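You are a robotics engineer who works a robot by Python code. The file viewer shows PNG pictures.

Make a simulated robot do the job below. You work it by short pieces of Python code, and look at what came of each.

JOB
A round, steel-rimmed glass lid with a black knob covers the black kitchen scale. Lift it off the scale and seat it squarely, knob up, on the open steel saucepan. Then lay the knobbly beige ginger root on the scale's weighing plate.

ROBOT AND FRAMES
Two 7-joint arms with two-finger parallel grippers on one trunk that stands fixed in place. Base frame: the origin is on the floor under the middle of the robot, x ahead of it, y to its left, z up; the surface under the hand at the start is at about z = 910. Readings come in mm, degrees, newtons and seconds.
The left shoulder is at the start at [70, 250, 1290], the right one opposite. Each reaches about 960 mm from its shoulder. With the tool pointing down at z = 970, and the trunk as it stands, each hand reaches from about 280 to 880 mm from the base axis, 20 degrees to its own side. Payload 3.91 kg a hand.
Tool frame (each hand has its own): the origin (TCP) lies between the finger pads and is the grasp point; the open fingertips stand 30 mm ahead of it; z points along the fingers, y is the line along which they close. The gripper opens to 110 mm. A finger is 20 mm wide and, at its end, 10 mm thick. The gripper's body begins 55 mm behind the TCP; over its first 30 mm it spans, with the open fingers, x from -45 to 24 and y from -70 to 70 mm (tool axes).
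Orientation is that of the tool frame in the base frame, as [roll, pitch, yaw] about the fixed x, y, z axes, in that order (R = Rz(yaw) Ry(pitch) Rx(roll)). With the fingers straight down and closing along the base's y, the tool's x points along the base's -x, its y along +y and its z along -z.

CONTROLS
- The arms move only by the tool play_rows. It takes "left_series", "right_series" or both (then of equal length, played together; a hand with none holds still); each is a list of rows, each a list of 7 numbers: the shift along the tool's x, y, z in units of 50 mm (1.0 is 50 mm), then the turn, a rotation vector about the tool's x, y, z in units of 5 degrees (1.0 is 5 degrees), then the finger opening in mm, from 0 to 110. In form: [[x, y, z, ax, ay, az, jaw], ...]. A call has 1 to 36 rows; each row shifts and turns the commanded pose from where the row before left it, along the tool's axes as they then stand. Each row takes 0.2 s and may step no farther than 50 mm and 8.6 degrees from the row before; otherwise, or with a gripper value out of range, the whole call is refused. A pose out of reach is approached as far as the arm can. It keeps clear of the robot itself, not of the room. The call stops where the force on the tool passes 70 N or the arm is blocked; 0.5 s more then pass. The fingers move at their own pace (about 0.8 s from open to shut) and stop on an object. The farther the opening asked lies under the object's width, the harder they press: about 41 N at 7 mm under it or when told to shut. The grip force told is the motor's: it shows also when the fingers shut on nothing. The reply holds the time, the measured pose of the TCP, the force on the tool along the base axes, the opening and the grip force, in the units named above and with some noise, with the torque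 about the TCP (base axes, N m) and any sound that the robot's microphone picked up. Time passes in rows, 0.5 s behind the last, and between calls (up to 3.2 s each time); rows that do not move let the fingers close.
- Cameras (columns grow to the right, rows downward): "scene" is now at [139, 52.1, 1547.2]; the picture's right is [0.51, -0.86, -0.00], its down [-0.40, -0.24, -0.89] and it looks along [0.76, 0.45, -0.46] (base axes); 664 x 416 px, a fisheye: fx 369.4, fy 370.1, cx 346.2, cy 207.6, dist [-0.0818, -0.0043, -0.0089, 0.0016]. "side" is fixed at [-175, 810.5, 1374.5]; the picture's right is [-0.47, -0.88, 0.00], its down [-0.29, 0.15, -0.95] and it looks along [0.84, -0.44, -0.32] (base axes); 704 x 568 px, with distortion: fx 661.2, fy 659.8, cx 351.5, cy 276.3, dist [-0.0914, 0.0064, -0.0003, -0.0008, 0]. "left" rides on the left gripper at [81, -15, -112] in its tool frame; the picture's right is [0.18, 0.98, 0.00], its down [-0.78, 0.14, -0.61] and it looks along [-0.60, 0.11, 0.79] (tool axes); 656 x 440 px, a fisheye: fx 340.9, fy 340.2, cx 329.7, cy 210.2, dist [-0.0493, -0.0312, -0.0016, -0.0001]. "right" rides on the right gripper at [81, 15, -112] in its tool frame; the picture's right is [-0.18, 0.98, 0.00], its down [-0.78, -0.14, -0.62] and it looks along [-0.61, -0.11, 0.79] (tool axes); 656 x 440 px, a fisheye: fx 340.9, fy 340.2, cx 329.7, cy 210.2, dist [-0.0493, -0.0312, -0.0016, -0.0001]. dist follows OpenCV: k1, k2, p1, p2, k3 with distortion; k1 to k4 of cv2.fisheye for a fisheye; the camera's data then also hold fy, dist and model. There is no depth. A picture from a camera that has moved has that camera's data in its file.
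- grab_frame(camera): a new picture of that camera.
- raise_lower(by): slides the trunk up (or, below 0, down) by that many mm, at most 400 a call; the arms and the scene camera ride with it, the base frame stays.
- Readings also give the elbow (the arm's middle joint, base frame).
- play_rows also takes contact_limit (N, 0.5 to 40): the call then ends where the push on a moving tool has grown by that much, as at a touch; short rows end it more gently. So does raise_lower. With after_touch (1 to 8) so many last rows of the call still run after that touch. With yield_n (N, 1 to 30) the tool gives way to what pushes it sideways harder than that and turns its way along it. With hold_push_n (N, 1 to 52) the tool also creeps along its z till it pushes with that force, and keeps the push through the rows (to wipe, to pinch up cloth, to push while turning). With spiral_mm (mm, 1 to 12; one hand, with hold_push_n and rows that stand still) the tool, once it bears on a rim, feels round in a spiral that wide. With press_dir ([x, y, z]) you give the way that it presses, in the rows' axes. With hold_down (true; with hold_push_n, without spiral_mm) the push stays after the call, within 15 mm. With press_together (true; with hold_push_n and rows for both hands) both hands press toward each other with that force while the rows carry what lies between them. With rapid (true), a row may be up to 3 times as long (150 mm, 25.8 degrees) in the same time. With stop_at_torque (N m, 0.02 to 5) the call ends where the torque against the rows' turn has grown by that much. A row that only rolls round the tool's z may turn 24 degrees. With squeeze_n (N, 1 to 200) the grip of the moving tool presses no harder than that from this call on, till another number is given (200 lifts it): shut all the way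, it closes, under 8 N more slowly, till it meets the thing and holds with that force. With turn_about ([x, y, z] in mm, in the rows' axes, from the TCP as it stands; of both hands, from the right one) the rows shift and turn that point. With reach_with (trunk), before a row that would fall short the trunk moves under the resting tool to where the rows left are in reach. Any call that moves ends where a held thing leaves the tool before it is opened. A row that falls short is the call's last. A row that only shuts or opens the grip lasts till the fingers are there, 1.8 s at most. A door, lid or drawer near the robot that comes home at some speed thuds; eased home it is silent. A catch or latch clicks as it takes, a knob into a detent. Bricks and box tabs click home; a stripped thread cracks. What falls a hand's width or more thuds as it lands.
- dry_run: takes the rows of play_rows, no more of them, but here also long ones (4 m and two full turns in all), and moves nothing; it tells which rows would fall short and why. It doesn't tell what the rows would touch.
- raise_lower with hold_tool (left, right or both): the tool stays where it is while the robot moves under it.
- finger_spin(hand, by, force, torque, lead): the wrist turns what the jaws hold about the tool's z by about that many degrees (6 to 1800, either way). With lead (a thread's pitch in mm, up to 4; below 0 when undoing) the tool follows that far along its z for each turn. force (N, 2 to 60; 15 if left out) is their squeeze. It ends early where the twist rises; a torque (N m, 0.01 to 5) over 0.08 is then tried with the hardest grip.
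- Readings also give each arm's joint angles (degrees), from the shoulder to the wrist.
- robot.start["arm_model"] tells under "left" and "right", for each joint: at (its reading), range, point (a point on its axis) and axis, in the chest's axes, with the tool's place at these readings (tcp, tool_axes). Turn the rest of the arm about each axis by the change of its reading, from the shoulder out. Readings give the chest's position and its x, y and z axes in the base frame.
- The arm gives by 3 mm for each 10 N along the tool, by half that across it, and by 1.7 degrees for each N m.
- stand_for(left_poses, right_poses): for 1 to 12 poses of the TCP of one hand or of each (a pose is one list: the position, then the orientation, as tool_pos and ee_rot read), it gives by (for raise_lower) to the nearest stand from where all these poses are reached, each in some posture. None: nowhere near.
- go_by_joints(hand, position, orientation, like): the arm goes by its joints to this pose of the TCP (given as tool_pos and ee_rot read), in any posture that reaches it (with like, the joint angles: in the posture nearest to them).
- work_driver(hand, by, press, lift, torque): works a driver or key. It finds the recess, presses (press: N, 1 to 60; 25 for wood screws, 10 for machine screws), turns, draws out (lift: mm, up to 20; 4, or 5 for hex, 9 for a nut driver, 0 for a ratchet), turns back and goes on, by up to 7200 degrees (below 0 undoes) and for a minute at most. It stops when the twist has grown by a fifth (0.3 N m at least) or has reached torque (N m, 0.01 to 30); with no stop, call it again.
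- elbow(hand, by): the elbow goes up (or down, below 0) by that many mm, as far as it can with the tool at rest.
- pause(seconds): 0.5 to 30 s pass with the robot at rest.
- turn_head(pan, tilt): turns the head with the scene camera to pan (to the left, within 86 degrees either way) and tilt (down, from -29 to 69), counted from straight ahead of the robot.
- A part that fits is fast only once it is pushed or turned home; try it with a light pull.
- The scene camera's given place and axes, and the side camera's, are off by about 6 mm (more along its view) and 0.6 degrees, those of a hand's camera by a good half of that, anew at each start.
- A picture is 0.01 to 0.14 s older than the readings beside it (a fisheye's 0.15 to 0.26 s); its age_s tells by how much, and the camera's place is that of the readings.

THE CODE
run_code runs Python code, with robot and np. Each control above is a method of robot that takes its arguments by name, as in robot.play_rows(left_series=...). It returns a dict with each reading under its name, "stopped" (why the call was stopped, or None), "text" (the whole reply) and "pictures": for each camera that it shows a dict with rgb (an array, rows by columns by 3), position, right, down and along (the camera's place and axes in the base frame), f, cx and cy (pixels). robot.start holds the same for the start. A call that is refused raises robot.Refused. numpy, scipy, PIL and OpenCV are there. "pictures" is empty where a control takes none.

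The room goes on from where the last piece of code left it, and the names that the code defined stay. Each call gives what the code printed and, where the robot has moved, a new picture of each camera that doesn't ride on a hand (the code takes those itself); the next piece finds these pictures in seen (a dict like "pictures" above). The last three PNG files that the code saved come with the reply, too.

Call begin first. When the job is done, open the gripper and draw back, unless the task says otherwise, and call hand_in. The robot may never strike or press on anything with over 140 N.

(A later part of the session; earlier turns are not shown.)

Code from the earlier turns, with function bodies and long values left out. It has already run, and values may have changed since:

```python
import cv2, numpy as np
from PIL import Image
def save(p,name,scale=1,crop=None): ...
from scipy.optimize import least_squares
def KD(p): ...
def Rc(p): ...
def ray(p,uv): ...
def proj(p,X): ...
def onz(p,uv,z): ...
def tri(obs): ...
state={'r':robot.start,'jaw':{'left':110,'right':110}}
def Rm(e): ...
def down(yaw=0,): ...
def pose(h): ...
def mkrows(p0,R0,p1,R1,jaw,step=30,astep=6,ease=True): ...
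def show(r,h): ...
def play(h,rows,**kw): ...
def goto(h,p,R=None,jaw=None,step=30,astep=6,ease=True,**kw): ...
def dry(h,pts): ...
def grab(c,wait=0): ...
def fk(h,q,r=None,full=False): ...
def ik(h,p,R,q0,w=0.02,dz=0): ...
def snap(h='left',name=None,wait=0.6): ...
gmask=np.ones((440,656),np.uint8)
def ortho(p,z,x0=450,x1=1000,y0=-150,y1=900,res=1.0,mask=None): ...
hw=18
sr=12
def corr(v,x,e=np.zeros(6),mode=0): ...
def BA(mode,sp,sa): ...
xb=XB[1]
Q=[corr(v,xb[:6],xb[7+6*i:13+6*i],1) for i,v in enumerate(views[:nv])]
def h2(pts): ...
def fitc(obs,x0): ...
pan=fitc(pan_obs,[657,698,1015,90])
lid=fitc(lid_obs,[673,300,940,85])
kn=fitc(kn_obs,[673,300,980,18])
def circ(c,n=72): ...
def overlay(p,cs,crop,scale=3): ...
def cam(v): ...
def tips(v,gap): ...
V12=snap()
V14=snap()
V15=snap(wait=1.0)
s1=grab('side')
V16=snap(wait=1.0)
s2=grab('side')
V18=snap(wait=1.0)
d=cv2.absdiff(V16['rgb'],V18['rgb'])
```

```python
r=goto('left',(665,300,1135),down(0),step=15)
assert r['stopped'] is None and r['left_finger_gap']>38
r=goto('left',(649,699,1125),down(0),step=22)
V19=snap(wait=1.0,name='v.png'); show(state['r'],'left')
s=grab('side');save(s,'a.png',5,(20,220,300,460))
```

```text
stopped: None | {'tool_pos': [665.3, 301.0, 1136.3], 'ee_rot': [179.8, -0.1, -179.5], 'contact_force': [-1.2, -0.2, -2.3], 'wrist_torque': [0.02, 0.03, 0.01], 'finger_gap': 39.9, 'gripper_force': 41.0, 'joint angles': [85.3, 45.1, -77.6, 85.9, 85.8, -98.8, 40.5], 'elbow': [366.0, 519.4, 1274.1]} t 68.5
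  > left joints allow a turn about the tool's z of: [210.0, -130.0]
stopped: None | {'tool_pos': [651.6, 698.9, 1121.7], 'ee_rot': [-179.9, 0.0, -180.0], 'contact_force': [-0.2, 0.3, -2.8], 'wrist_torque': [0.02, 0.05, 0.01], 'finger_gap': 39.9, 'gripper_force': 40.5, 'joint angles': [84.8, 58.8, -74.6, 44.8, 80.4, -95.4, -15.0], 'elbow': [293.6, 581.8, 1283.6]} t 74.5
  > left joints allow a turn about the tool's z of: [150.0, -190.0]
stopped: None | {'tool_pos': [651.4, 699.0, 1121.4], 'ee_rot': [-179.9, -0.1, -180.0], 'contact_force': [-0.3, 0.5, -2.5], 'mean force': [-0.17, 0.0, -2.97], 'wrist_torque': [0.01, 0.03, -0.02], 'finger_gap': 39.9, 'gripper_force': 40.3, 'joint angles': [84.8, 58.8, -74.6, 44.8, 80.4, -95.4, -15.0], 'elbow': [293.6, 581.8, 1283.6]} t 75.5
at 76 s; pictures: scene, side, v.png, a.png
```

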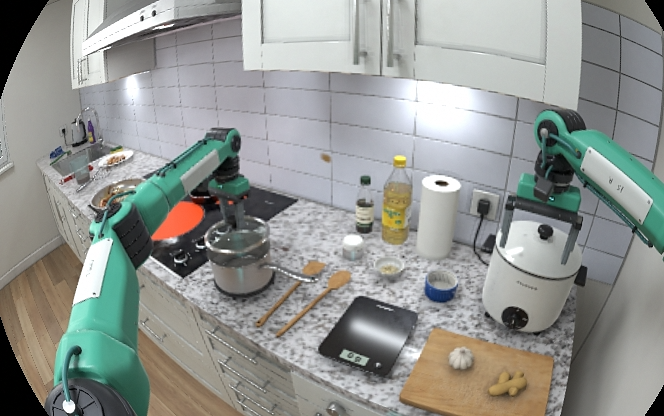

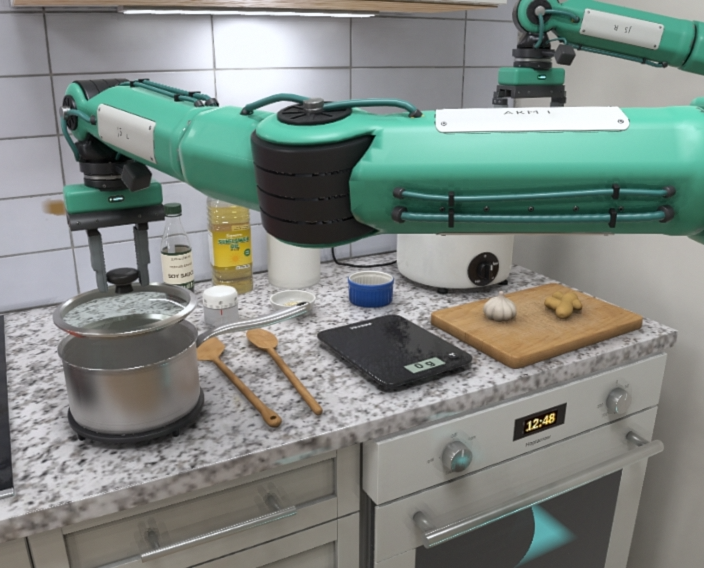

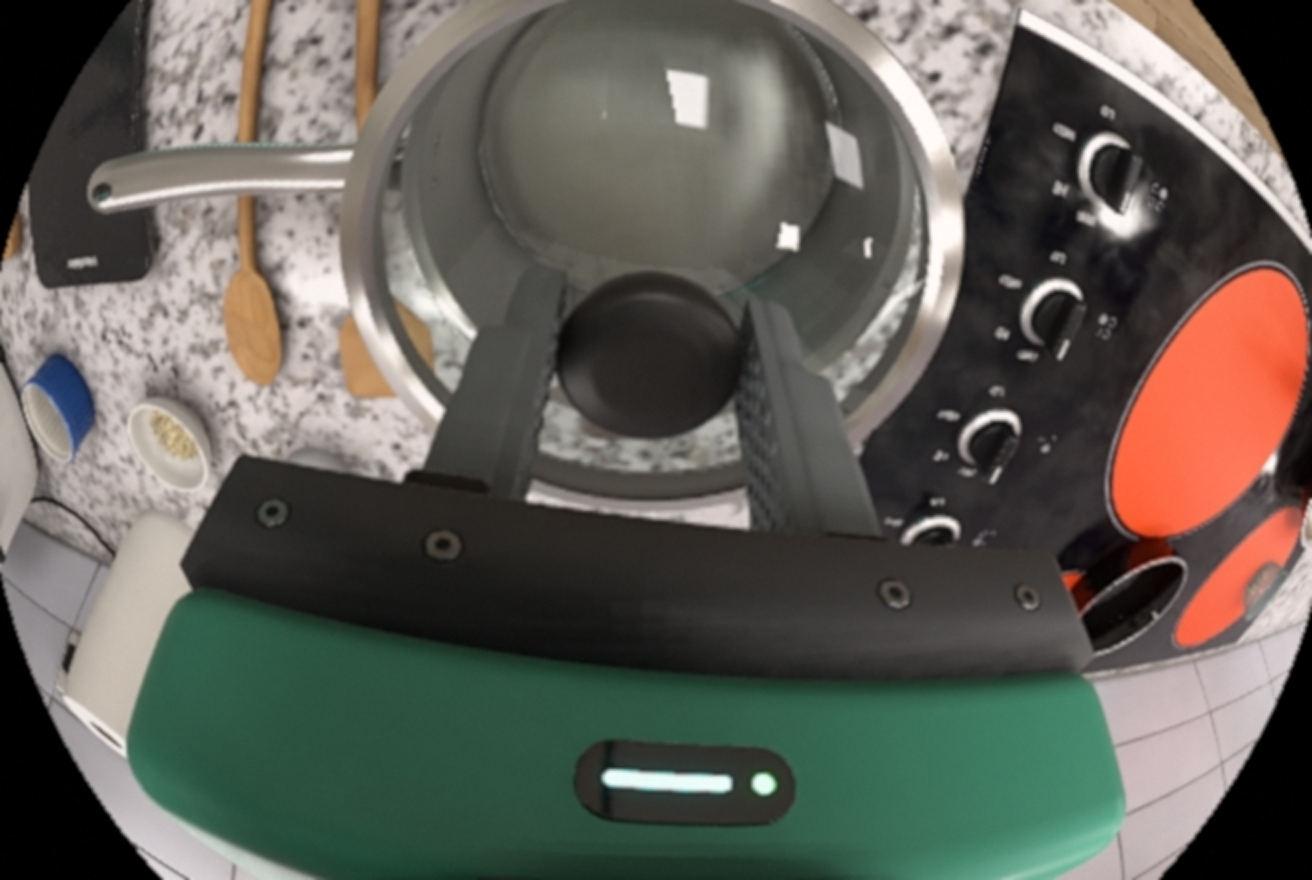

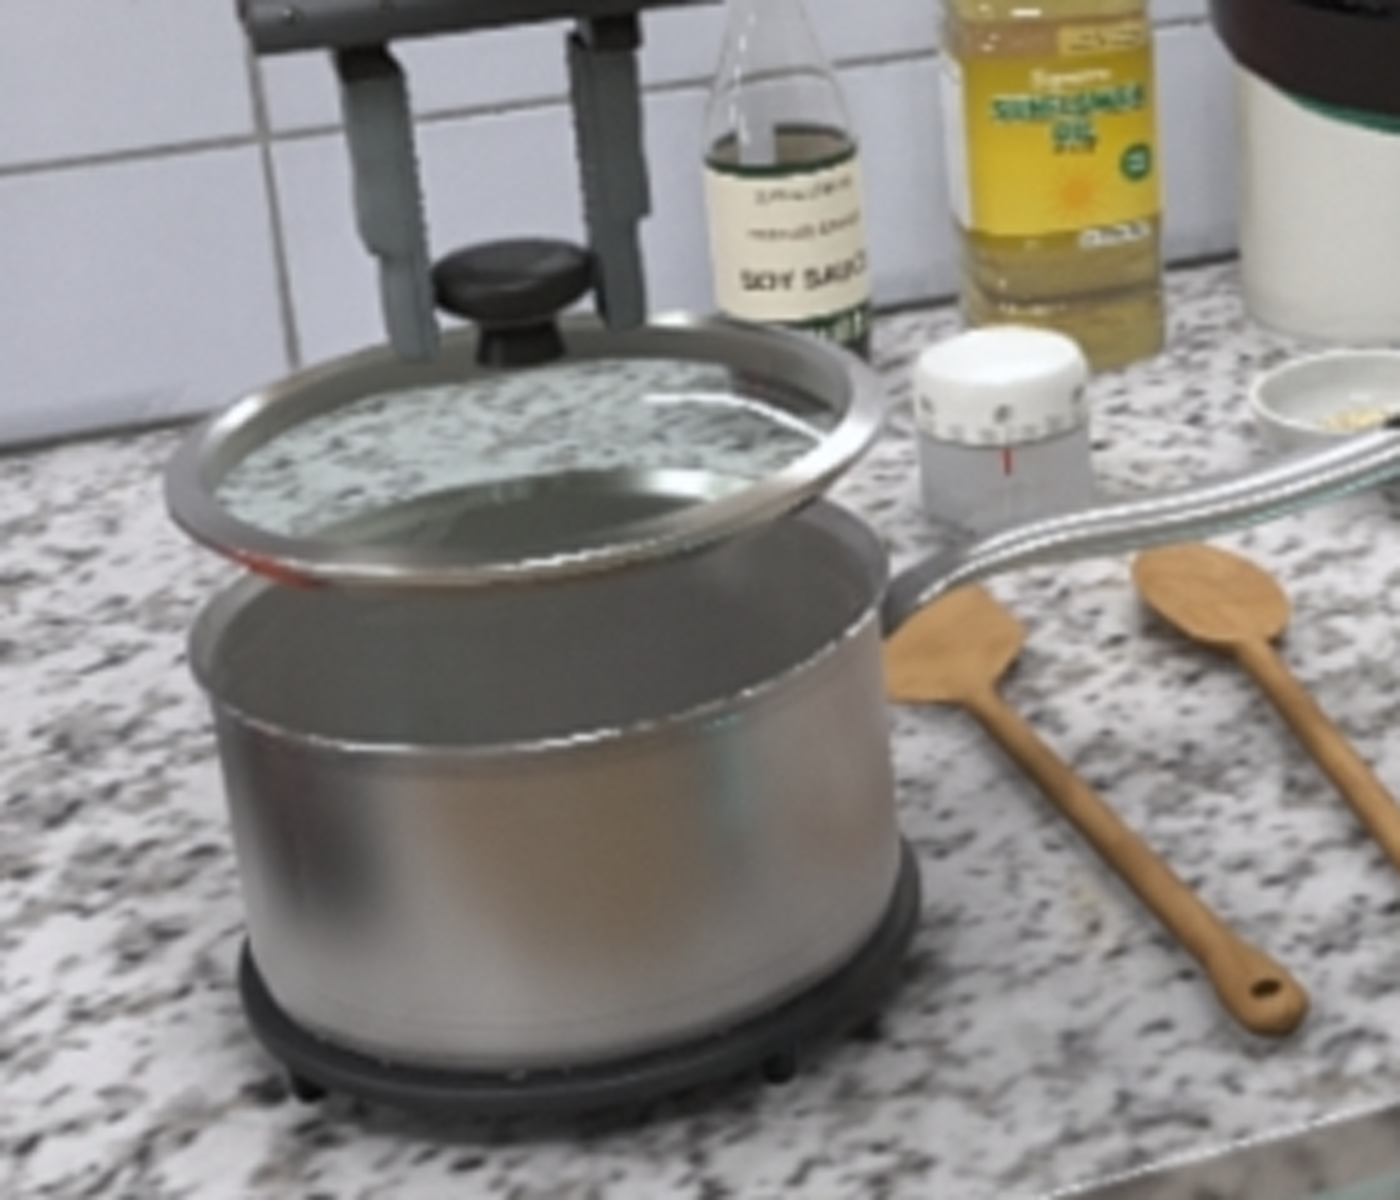

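```python
def localize(v,refs,z=None):
    z=910+xb[6] if z is None else z
    q=cam(v)
    m=gmask.copy(); 
    if v.get('extra') is not None: m=m*v['extra']
    im,mm,_=ortho(q,z,mask=m); g=cv2.GaussianBlur(cv2.cvtColor(im,cv2.COLOR_RGB2GRAY).astype(np.float32),(0,0),1.0); mm=cv2.erode(mm,np.ones((37,37),np.uint8))
    P3=[];UV=[]
    for (gi,mi,ci) in refs:
      for a in range(40,510,18):
        for b in range(40,1010,18):
            if not(mi[a,b] and mm[a,b]): continue
            t=gi[a-hw:a+hw+1,b-hw:b+hw+1]; col=ci[a-hw:a+hw+1,b-hw:b+hw+1].reshape(-1,3).astype(float)
            if t.std()<10 or t.mean()<110 or np.percentile(col[:,0]-col[:,2],97)>25 or np.percentile(t,10)<60: continue
            c=cv2.matchTemplate(g[a-hw-sr:a+hw+sr+1,b-hw-sr:b+hw+sr+1],t,cv2.TM_CCOEFF_NORMED);_,mx,_,(u,w)=cv2.minMaxLoc(c)
            if mx<0.85 or u in(0,2*sr) or w in(0,2*sr): continue
            du=0.5*(c[w,u-1]-c[w,u+1])/(c[w,u-1]-2*c[w,u]+c[w,u+1]);dv=0.5*(c[w-1,u]-c[w+1,u])/(c[w-1,u]-2*c[w,u]+c[w+1,u])
            P3.append([1000-a,900-b,z]);UV.append(proj(q,np.array([1000-(a+w+dv-sr),900-(b+u+du-sr),z])))
    P3=np.array(P3);UV=np.array(UV)
    def f(e):
        r=((proj(corr(v,xb[:6],e,1),P3)-UV)/0.3).ravel()
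        return np.r_[np.sign(r)*np.sqrt(2*(np.sqrt(1+r**2)-1)),e[:3]/1.5,e[3:]/0.12]
    s=least_squares(f,np.zeros(6));print('loc',len(P3),s.x,np.median(np.abs(s.fun))*0.3)
    return corr(v,xb[:6],s.x,1),s.x
refs=[]
for q in Q:
    im,mm,_=ortho(q,910+xb[6],mask=gmask);refs.append((cv2.GaussianBlur(cv2.cvtColor(im,cv2.COLOR_RGB2GRAY).astype(np.float32),(0,0),1.0),cv2.erode(mm,np.ones((45,45),np.uint8)),im))
q19,e19=localize(V19,refs)
lo=h2([(340,240),(964,240),(650,510),(378,365),(927,350)])
def fitr(p,uv,r,x0):
    s=least_squares(lambda x:np.hypot(*(onz(p,uv,x[2])[:,:2]-x[:2]).T)-r,x0);return np.r_[s.x,r],s.fun
l19=fitr(q19,lo[:3],88.3,[650,700,1070]);print(l19)
Image.fromarray(overlay(q19,[circ(pan[0]),circ(l19[0])],(150,0,510,270),4)).save('b.png')
Image.fromarray(overlay(s,[circ(pan[0]),circ(l19[0])],(40,260,220,400),8)).save('a.png')
```

```text
loc 210 [-0.38  0.04  1.51 -0.13 -0.04 -0.15] 0.11828591525387575
(array([ 650.22,  697.59, 1070.98,   88.3 ]), array([0., 0., 0.]))
at 76 s; pictures: b.png, a.png
```

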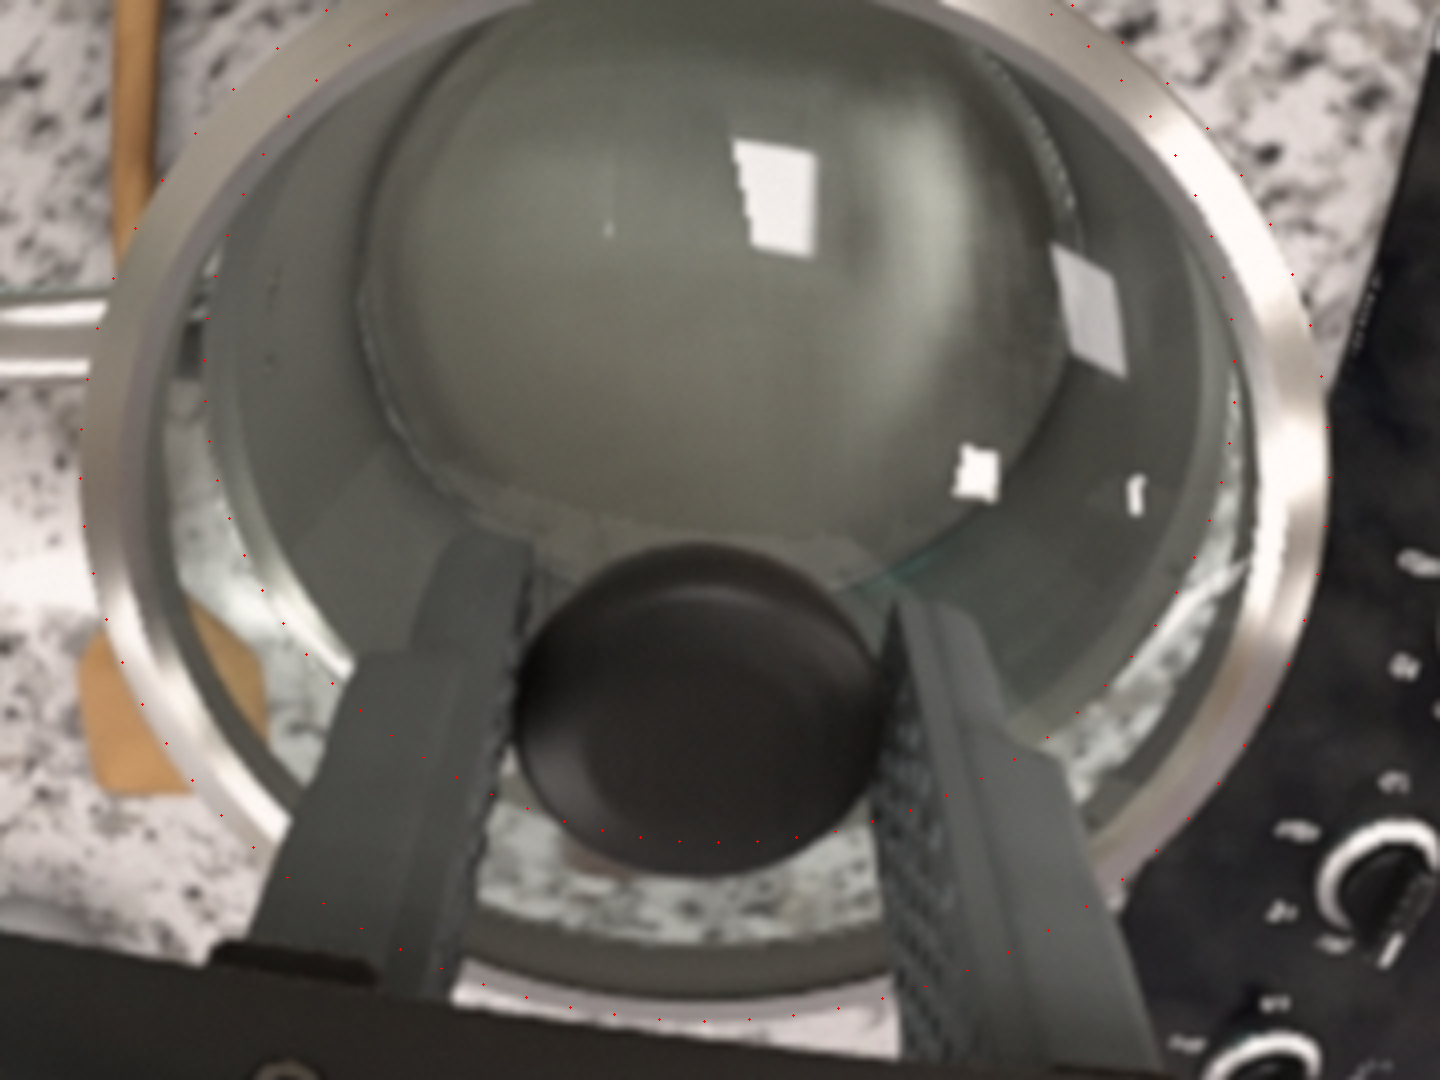

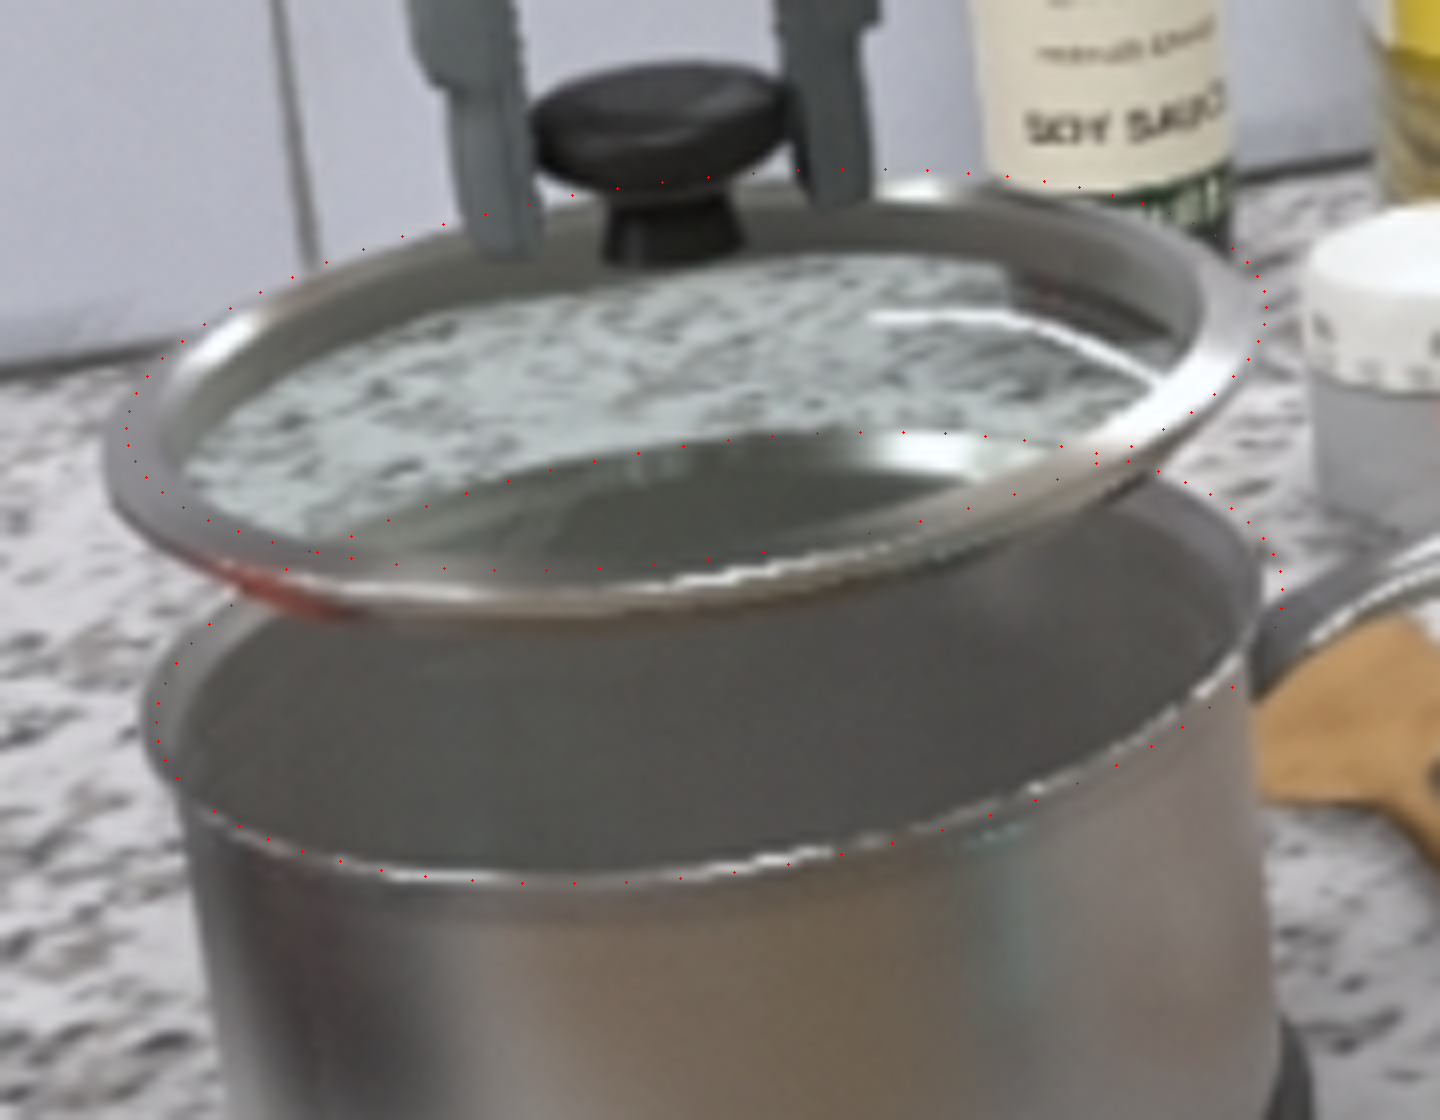

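```python
rows=[[0.5/50/7*2,1.5/50/7,4/50,0,0,0,0]]*7
play('left',rows,contact_limit=3)
V20=snap(wait=0.8); show(state['r'],'left')
q20,e20=localize(V20,refs)
l20=fitr(q20,lo[:3],88.3,[650,700,1070]);print(l20)
s=grab('side')
Image.fromarray(overlay(q20,[circ(pan[0]),circ(l20[0])],(150,0,510,270),4)).save('b.png')
Image.fromarray(overlay(s,[],(40,260,220,400),8)).save('a.png')
```

```text
stopped: None | {'tool_pos': [649.2, 701.0, 1094.4], 'ee_rot': [-179.9, 0.0, -180.0], 'contact_force': [0.4, 0.2, -2.8], 'wrist_torque': [0.0, 0.0, 0.03], 'finger_gap': 39.9, 'gripper_force': 40.5, 'joint angles': [81.8, 58.9, -74.1, 44.5, 80.8, -92.8, -15.3], 'elbow': [292.9, 583.6, 1275.8]} t 77.4
  > left joints allow a turn about the tool's z of: [150.0, -190.0]
stopped: None | {'tool_pos': [649.5, 700.8, 1093.9], 'ee_rot': [-179.9, -0.1, -180.0], 'contact_force': [1.3, 0.1, -3.1], 'mean force': [-0.35, 0.02, -2.75], 'wrist_torque': [0.01, 0.02, -0.02], 'finger_gap': 39.9, 'gripper_force': 40.5, 'joint angles': [81.7, 58.8, -74.1, 44.4, 80.8, -92.8, -15.3], 'elbow': [294.3, 581.0, 1275.9]} t 78.2
loc 158 [ 0.54  1.09  0.99 -0.16  0.02 -0.16] 0.11990433913832989
(array([ 649.  ,  700.35, 1042.87,   88.3 ]), array([0., 0., 0.]))
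at 78 s; pictures: scene, side, b.png, a.png
```

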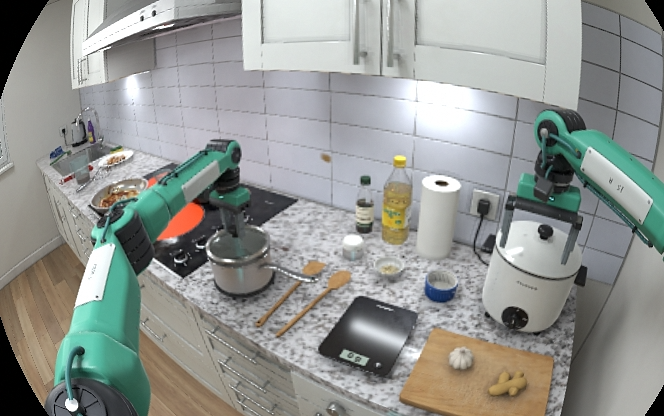

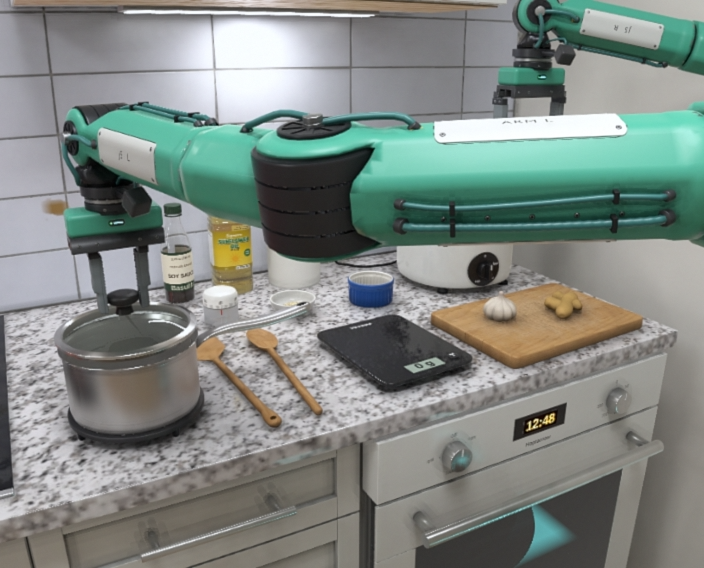

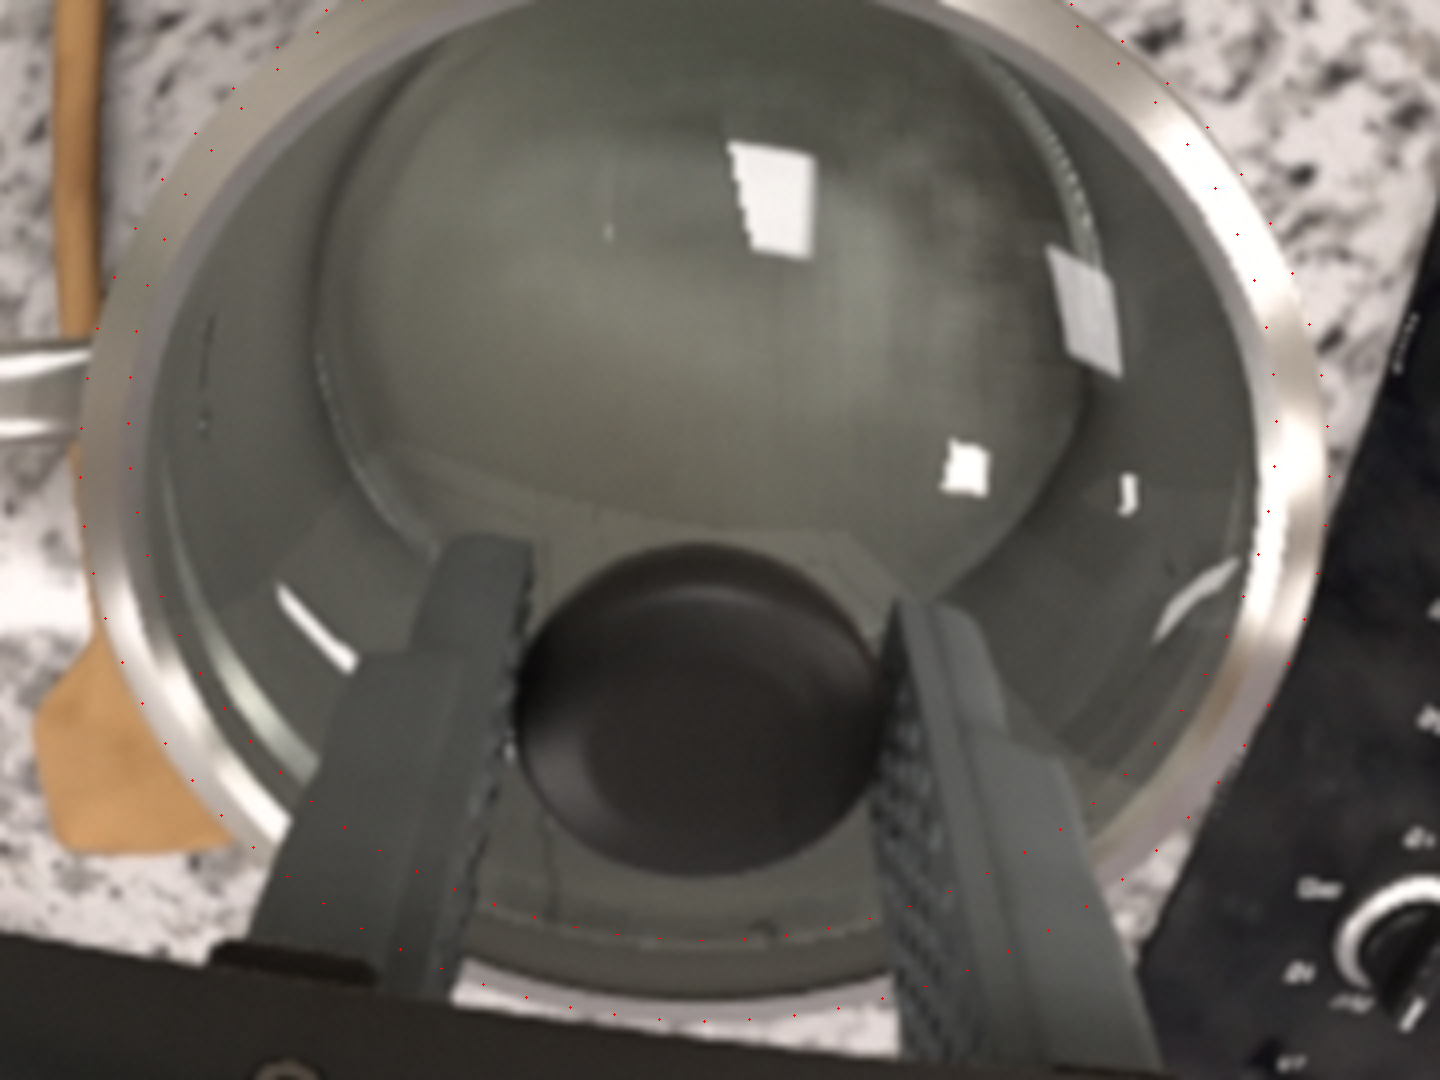

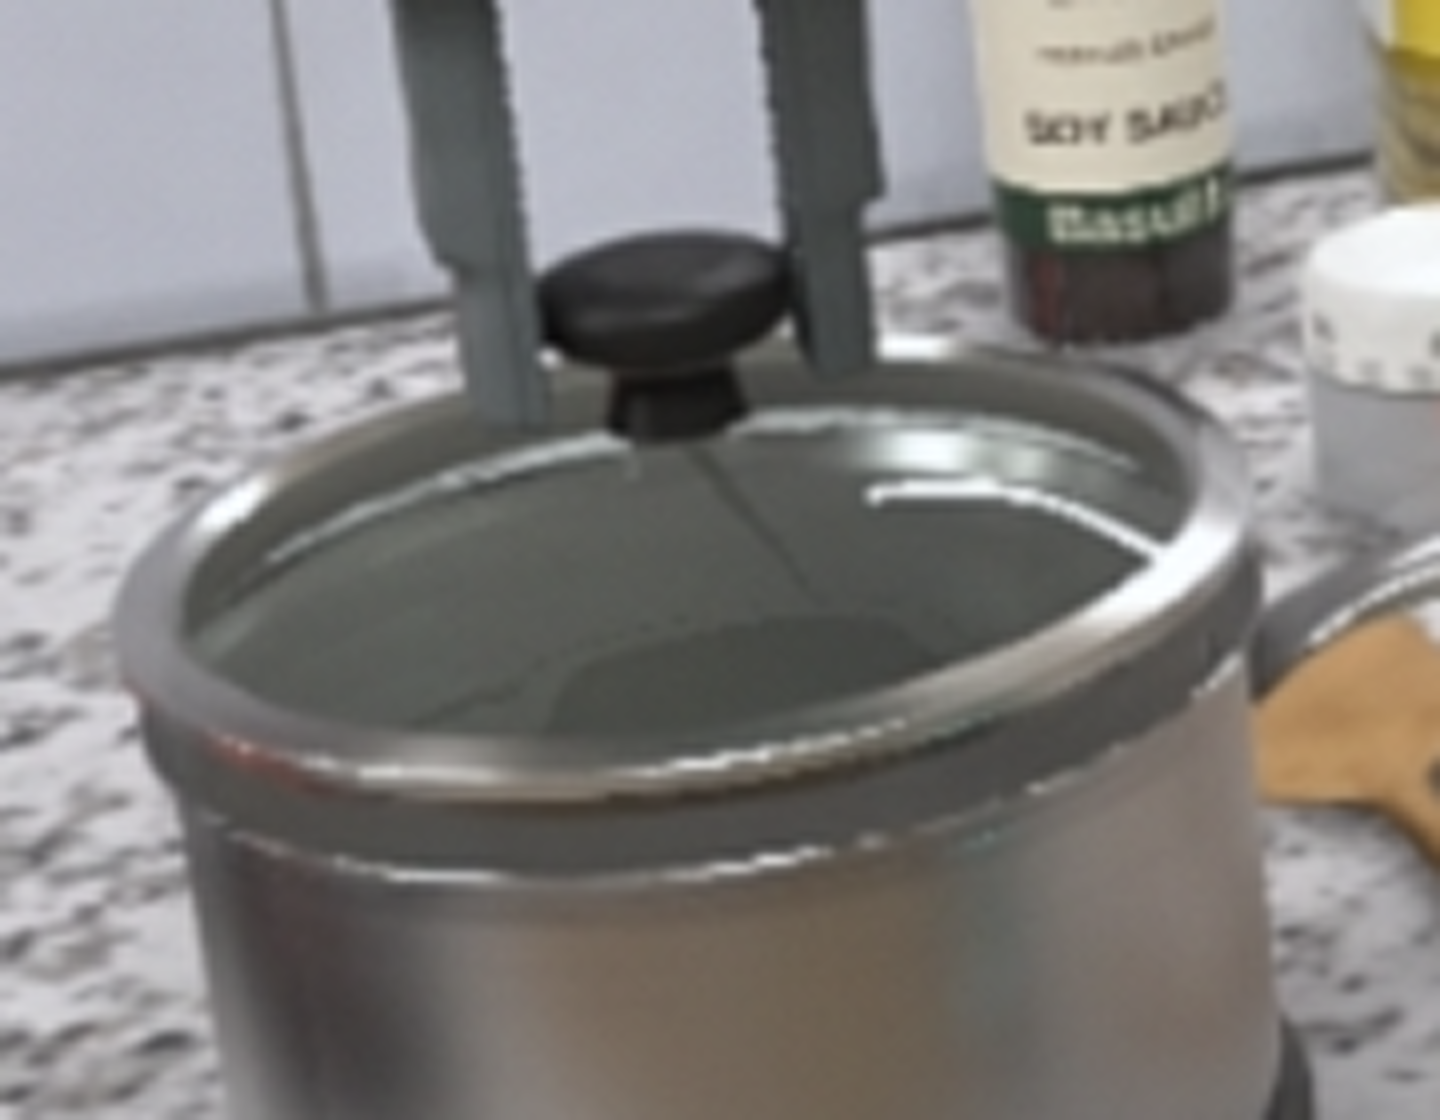

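```python
play('left',[[0,0,1/50,0,0,0,0]]*24,contact_limit=4.5)
V21=snap(wait=1.0); show(state['r'],'left')
s=grab('side')
Image.fromarray(overlay(cam(V21),[circ(pan[0])],(150,0,510,270),4)).save('b.png')
Image.fromarray(overlay(s,[],(40,260,220,400),8)).save('a.png')
```

```text
stopped: stopped in row 16 (left hand): the force on the tool changed by as much as was asked; the commanded pose now lies on the row's line, as far along as the tool got | {'tool_pos': [650.3, 700.3, 1081.7], 'ee_rot': [179.8, 0.1, 180.0], 'contact_force': [-0.8, -0.3, -0.1], 'wrist_torque': [0.19, -0.02, 0.02], 'finger_gap': 39.9, 'gripper_force': 40.9, 'joint angles': [80.3, 58.8, -73.8, 44.7, 80.6, -91.5, -15.0], 'elbow': [289.0, 580.2, 1267.4]} t 82.0
  > left joints allow a turn about the tool's z of: [150.0, -190.0]
  > stopped in row 16 (left hand): the force on the tool changed by as much as was asked; the commanded pose now lies on the row's line, as far along as the tool got
stopped: None | {'tool_pos': [650.3, 700.3, 1081.7], 'ee_rot': [179.8, 0.1, 180.0], 'contact_force': [-0.5, -0.3, -0.7], 'mean force': [-1.6, 0.45, -0.72], 'wrist_torque': [0.19, -0.01, 0.08], 'finger_gap': 39.9, 'gripper_force': 40.9, 'joint angles': [80.3, 58.8, -73.8, 44.7, 80.6, -91.6, -15.0], 'elbow': [289.0, 580.2, 1267.4]} t 83.0
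at 83 s; pictures: scene, side, b.png, a.png
```

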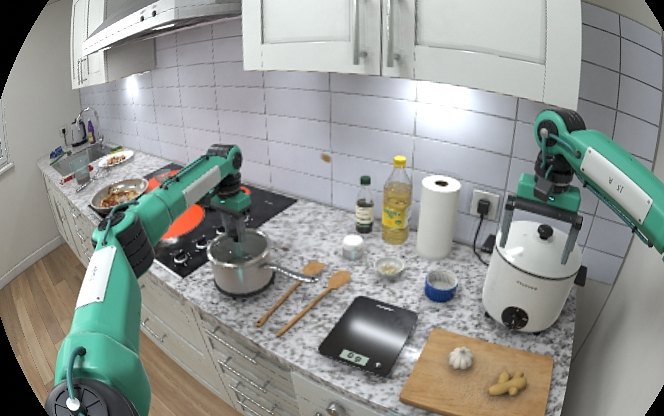

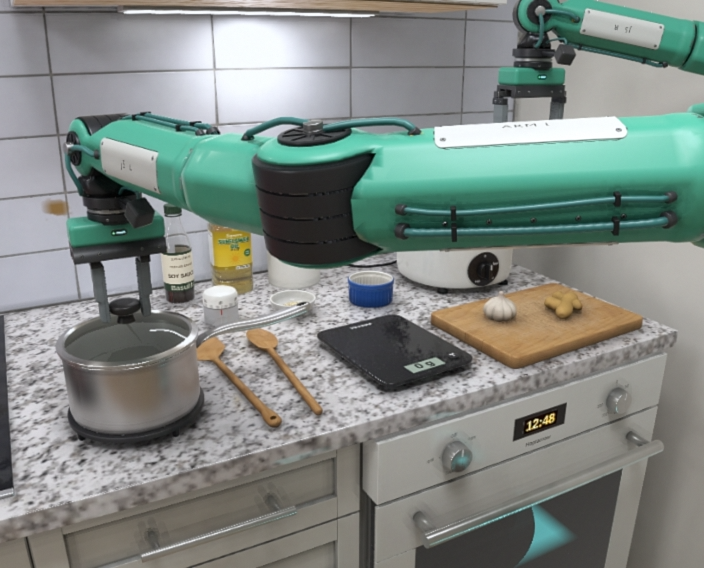

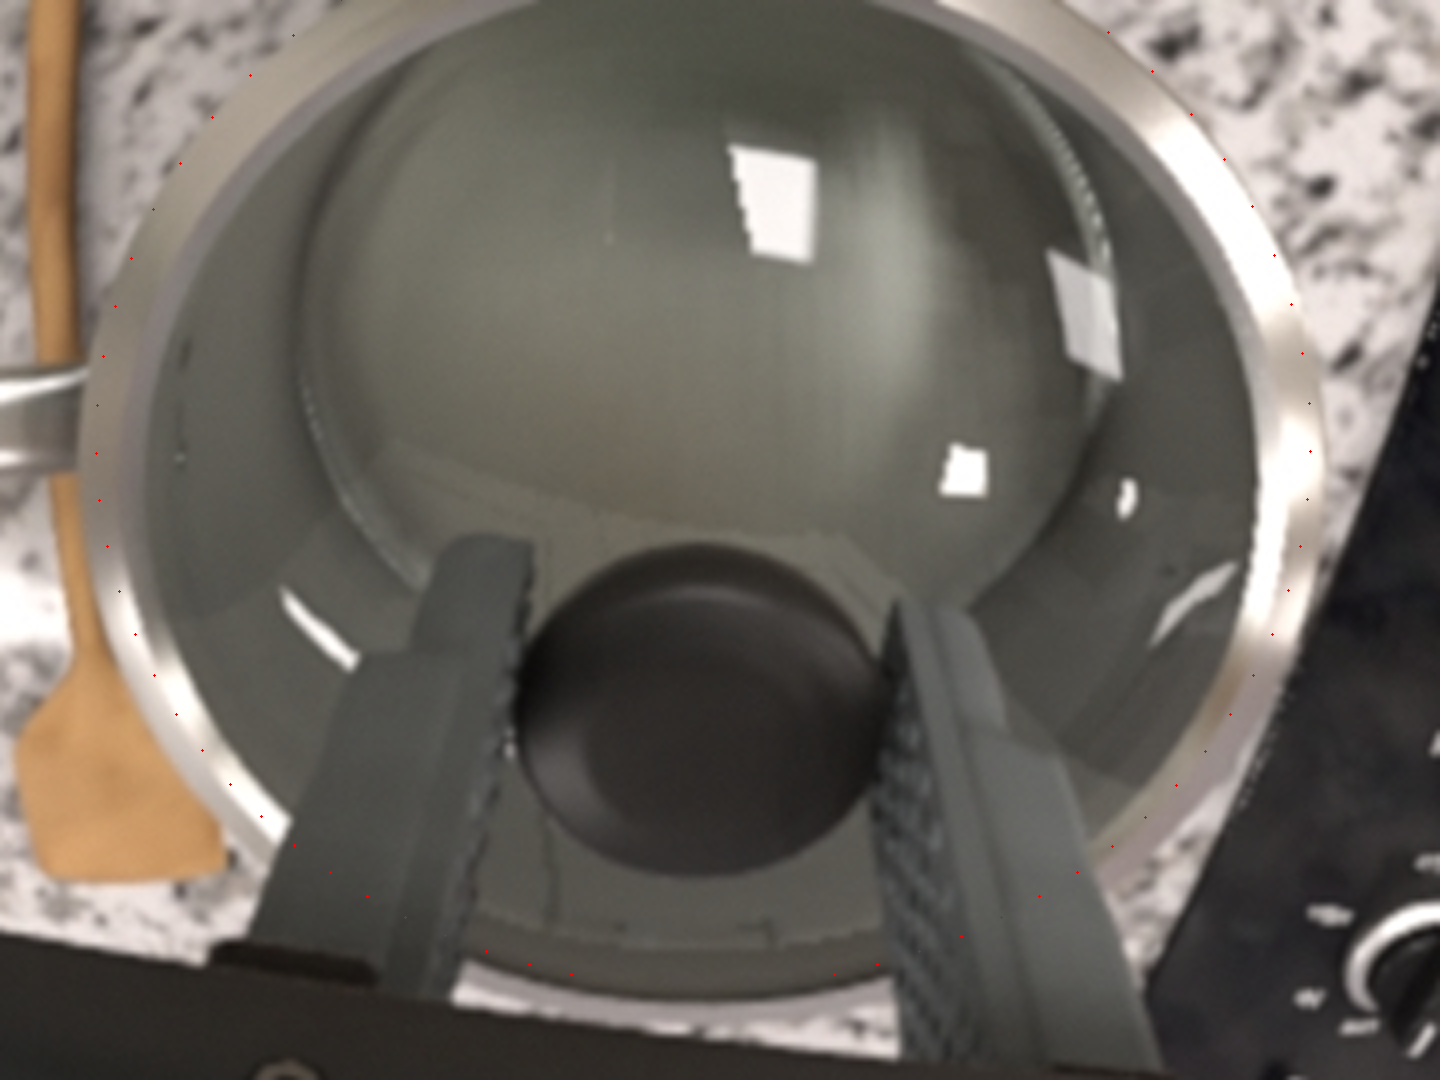

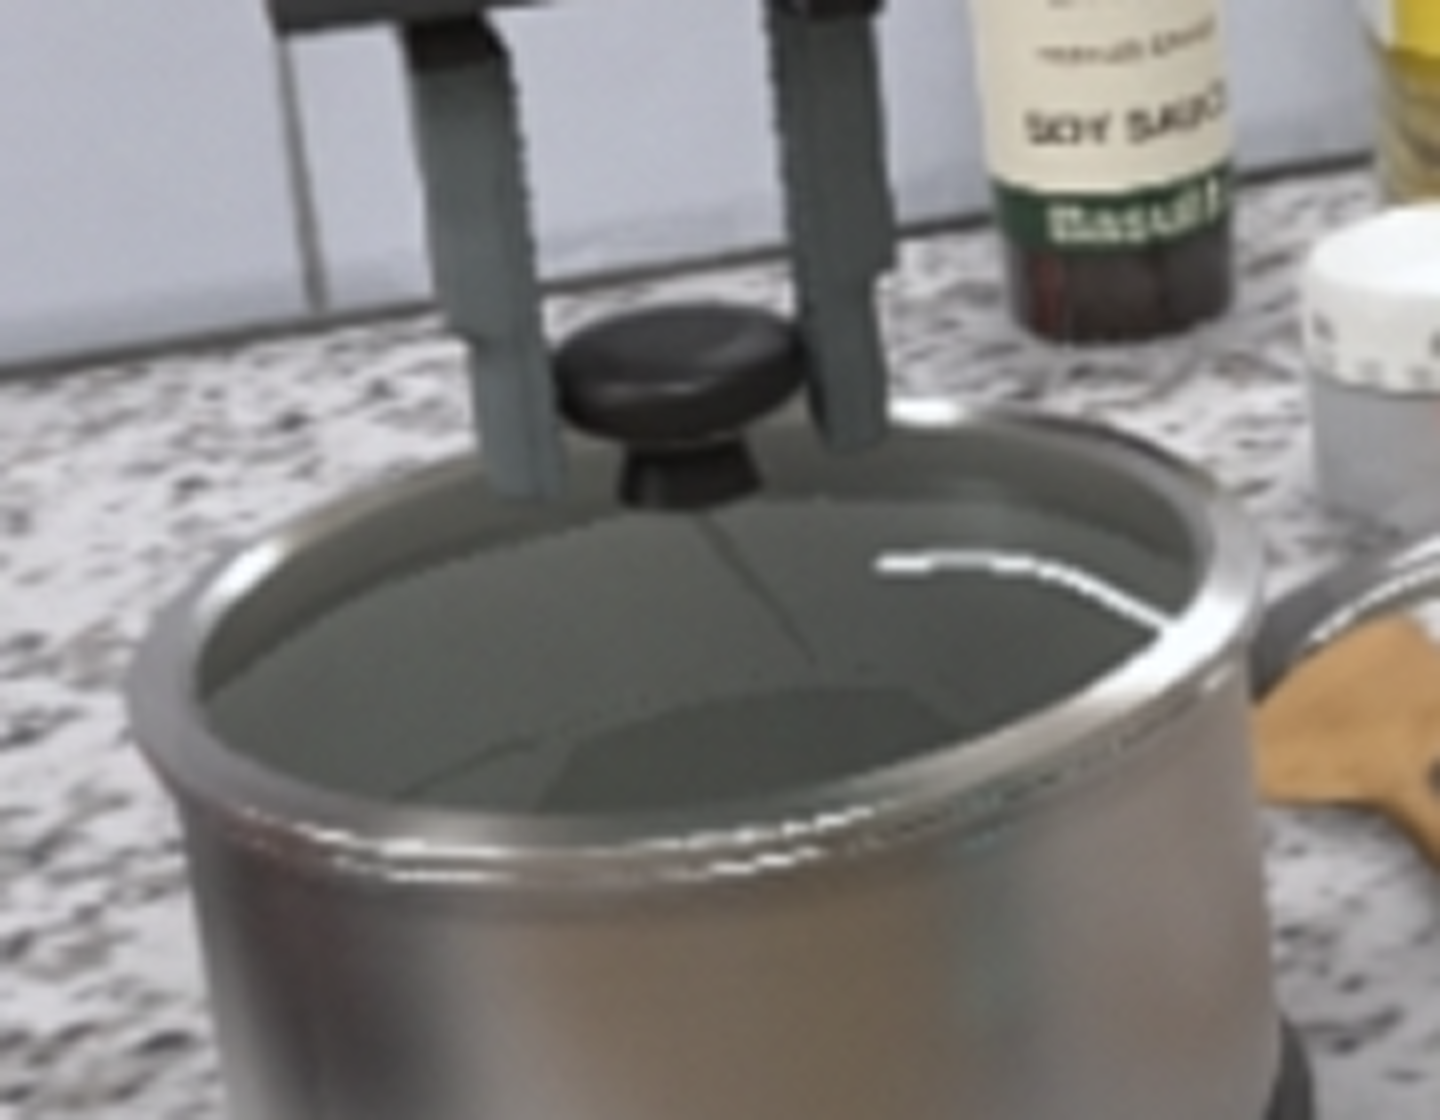

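```python
play('left',[[0,0,0.1/50,-0.04,0,0,0]]*5,turn_about=[0,86,55],contact_limit=5)
state['r']=robot.pause(seconds=1.0);show(state['r'],'left')
s=grab('side')
Image.fromarray(overlay(s,[],(40,260,220,400),8)).save('a.png')
```

```text
stopped: stopped in row 5 (left hand): the force on the tool changed by as much as was asked; the commanded pose now lies on the row's line, as far along as the tool got | {'tool_pos': [650.3, 700.0, 1081.5], 'ee_rot': [179.5, 0.2, 179.9], 'contact_force': [-0.2, -0.2, 0.0], 'wrist_torque': [-0.06, -0.01, 0.02], 'finger_gap': 39.9, 'gripper_force': 40.8, 'joint angles': [80.2, 58.9, -73.7, 45.1, 80.4, -91.5, -14.8], 'elbow': [291.1, 582.1, 1267.2]} t 84.7
  > left joints allow a turn about the tool's z of: [150.0, -190.0]
  > stopped in row 5 (left hand): the force on the tool changed by as much as was asked; the commanded pose now lies on the row's line, as far along as the tool got
stopped: None | {'tool_pos': [650.3, 699.9, 1081.6], 'ee_rot': [179.4, 0.2, 180.0], 'contact_force': [-0.9, 1.0, -1.1], 'mean force': [-0.75, 0.96, -0.59], 'wrist_torque': [-0.04, -0.01, 0.02], 'finger_gap': 39.9, 'gripper_force': 41.0, 'joint angles': [80.2, 58.9, -73.7, 45.1, 80.4, -91.5, -14.7], 'elbow': [291.1, 582.1, 1267.2]} t 85.7
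at 86 s; pictures: scene, side, a.png
```

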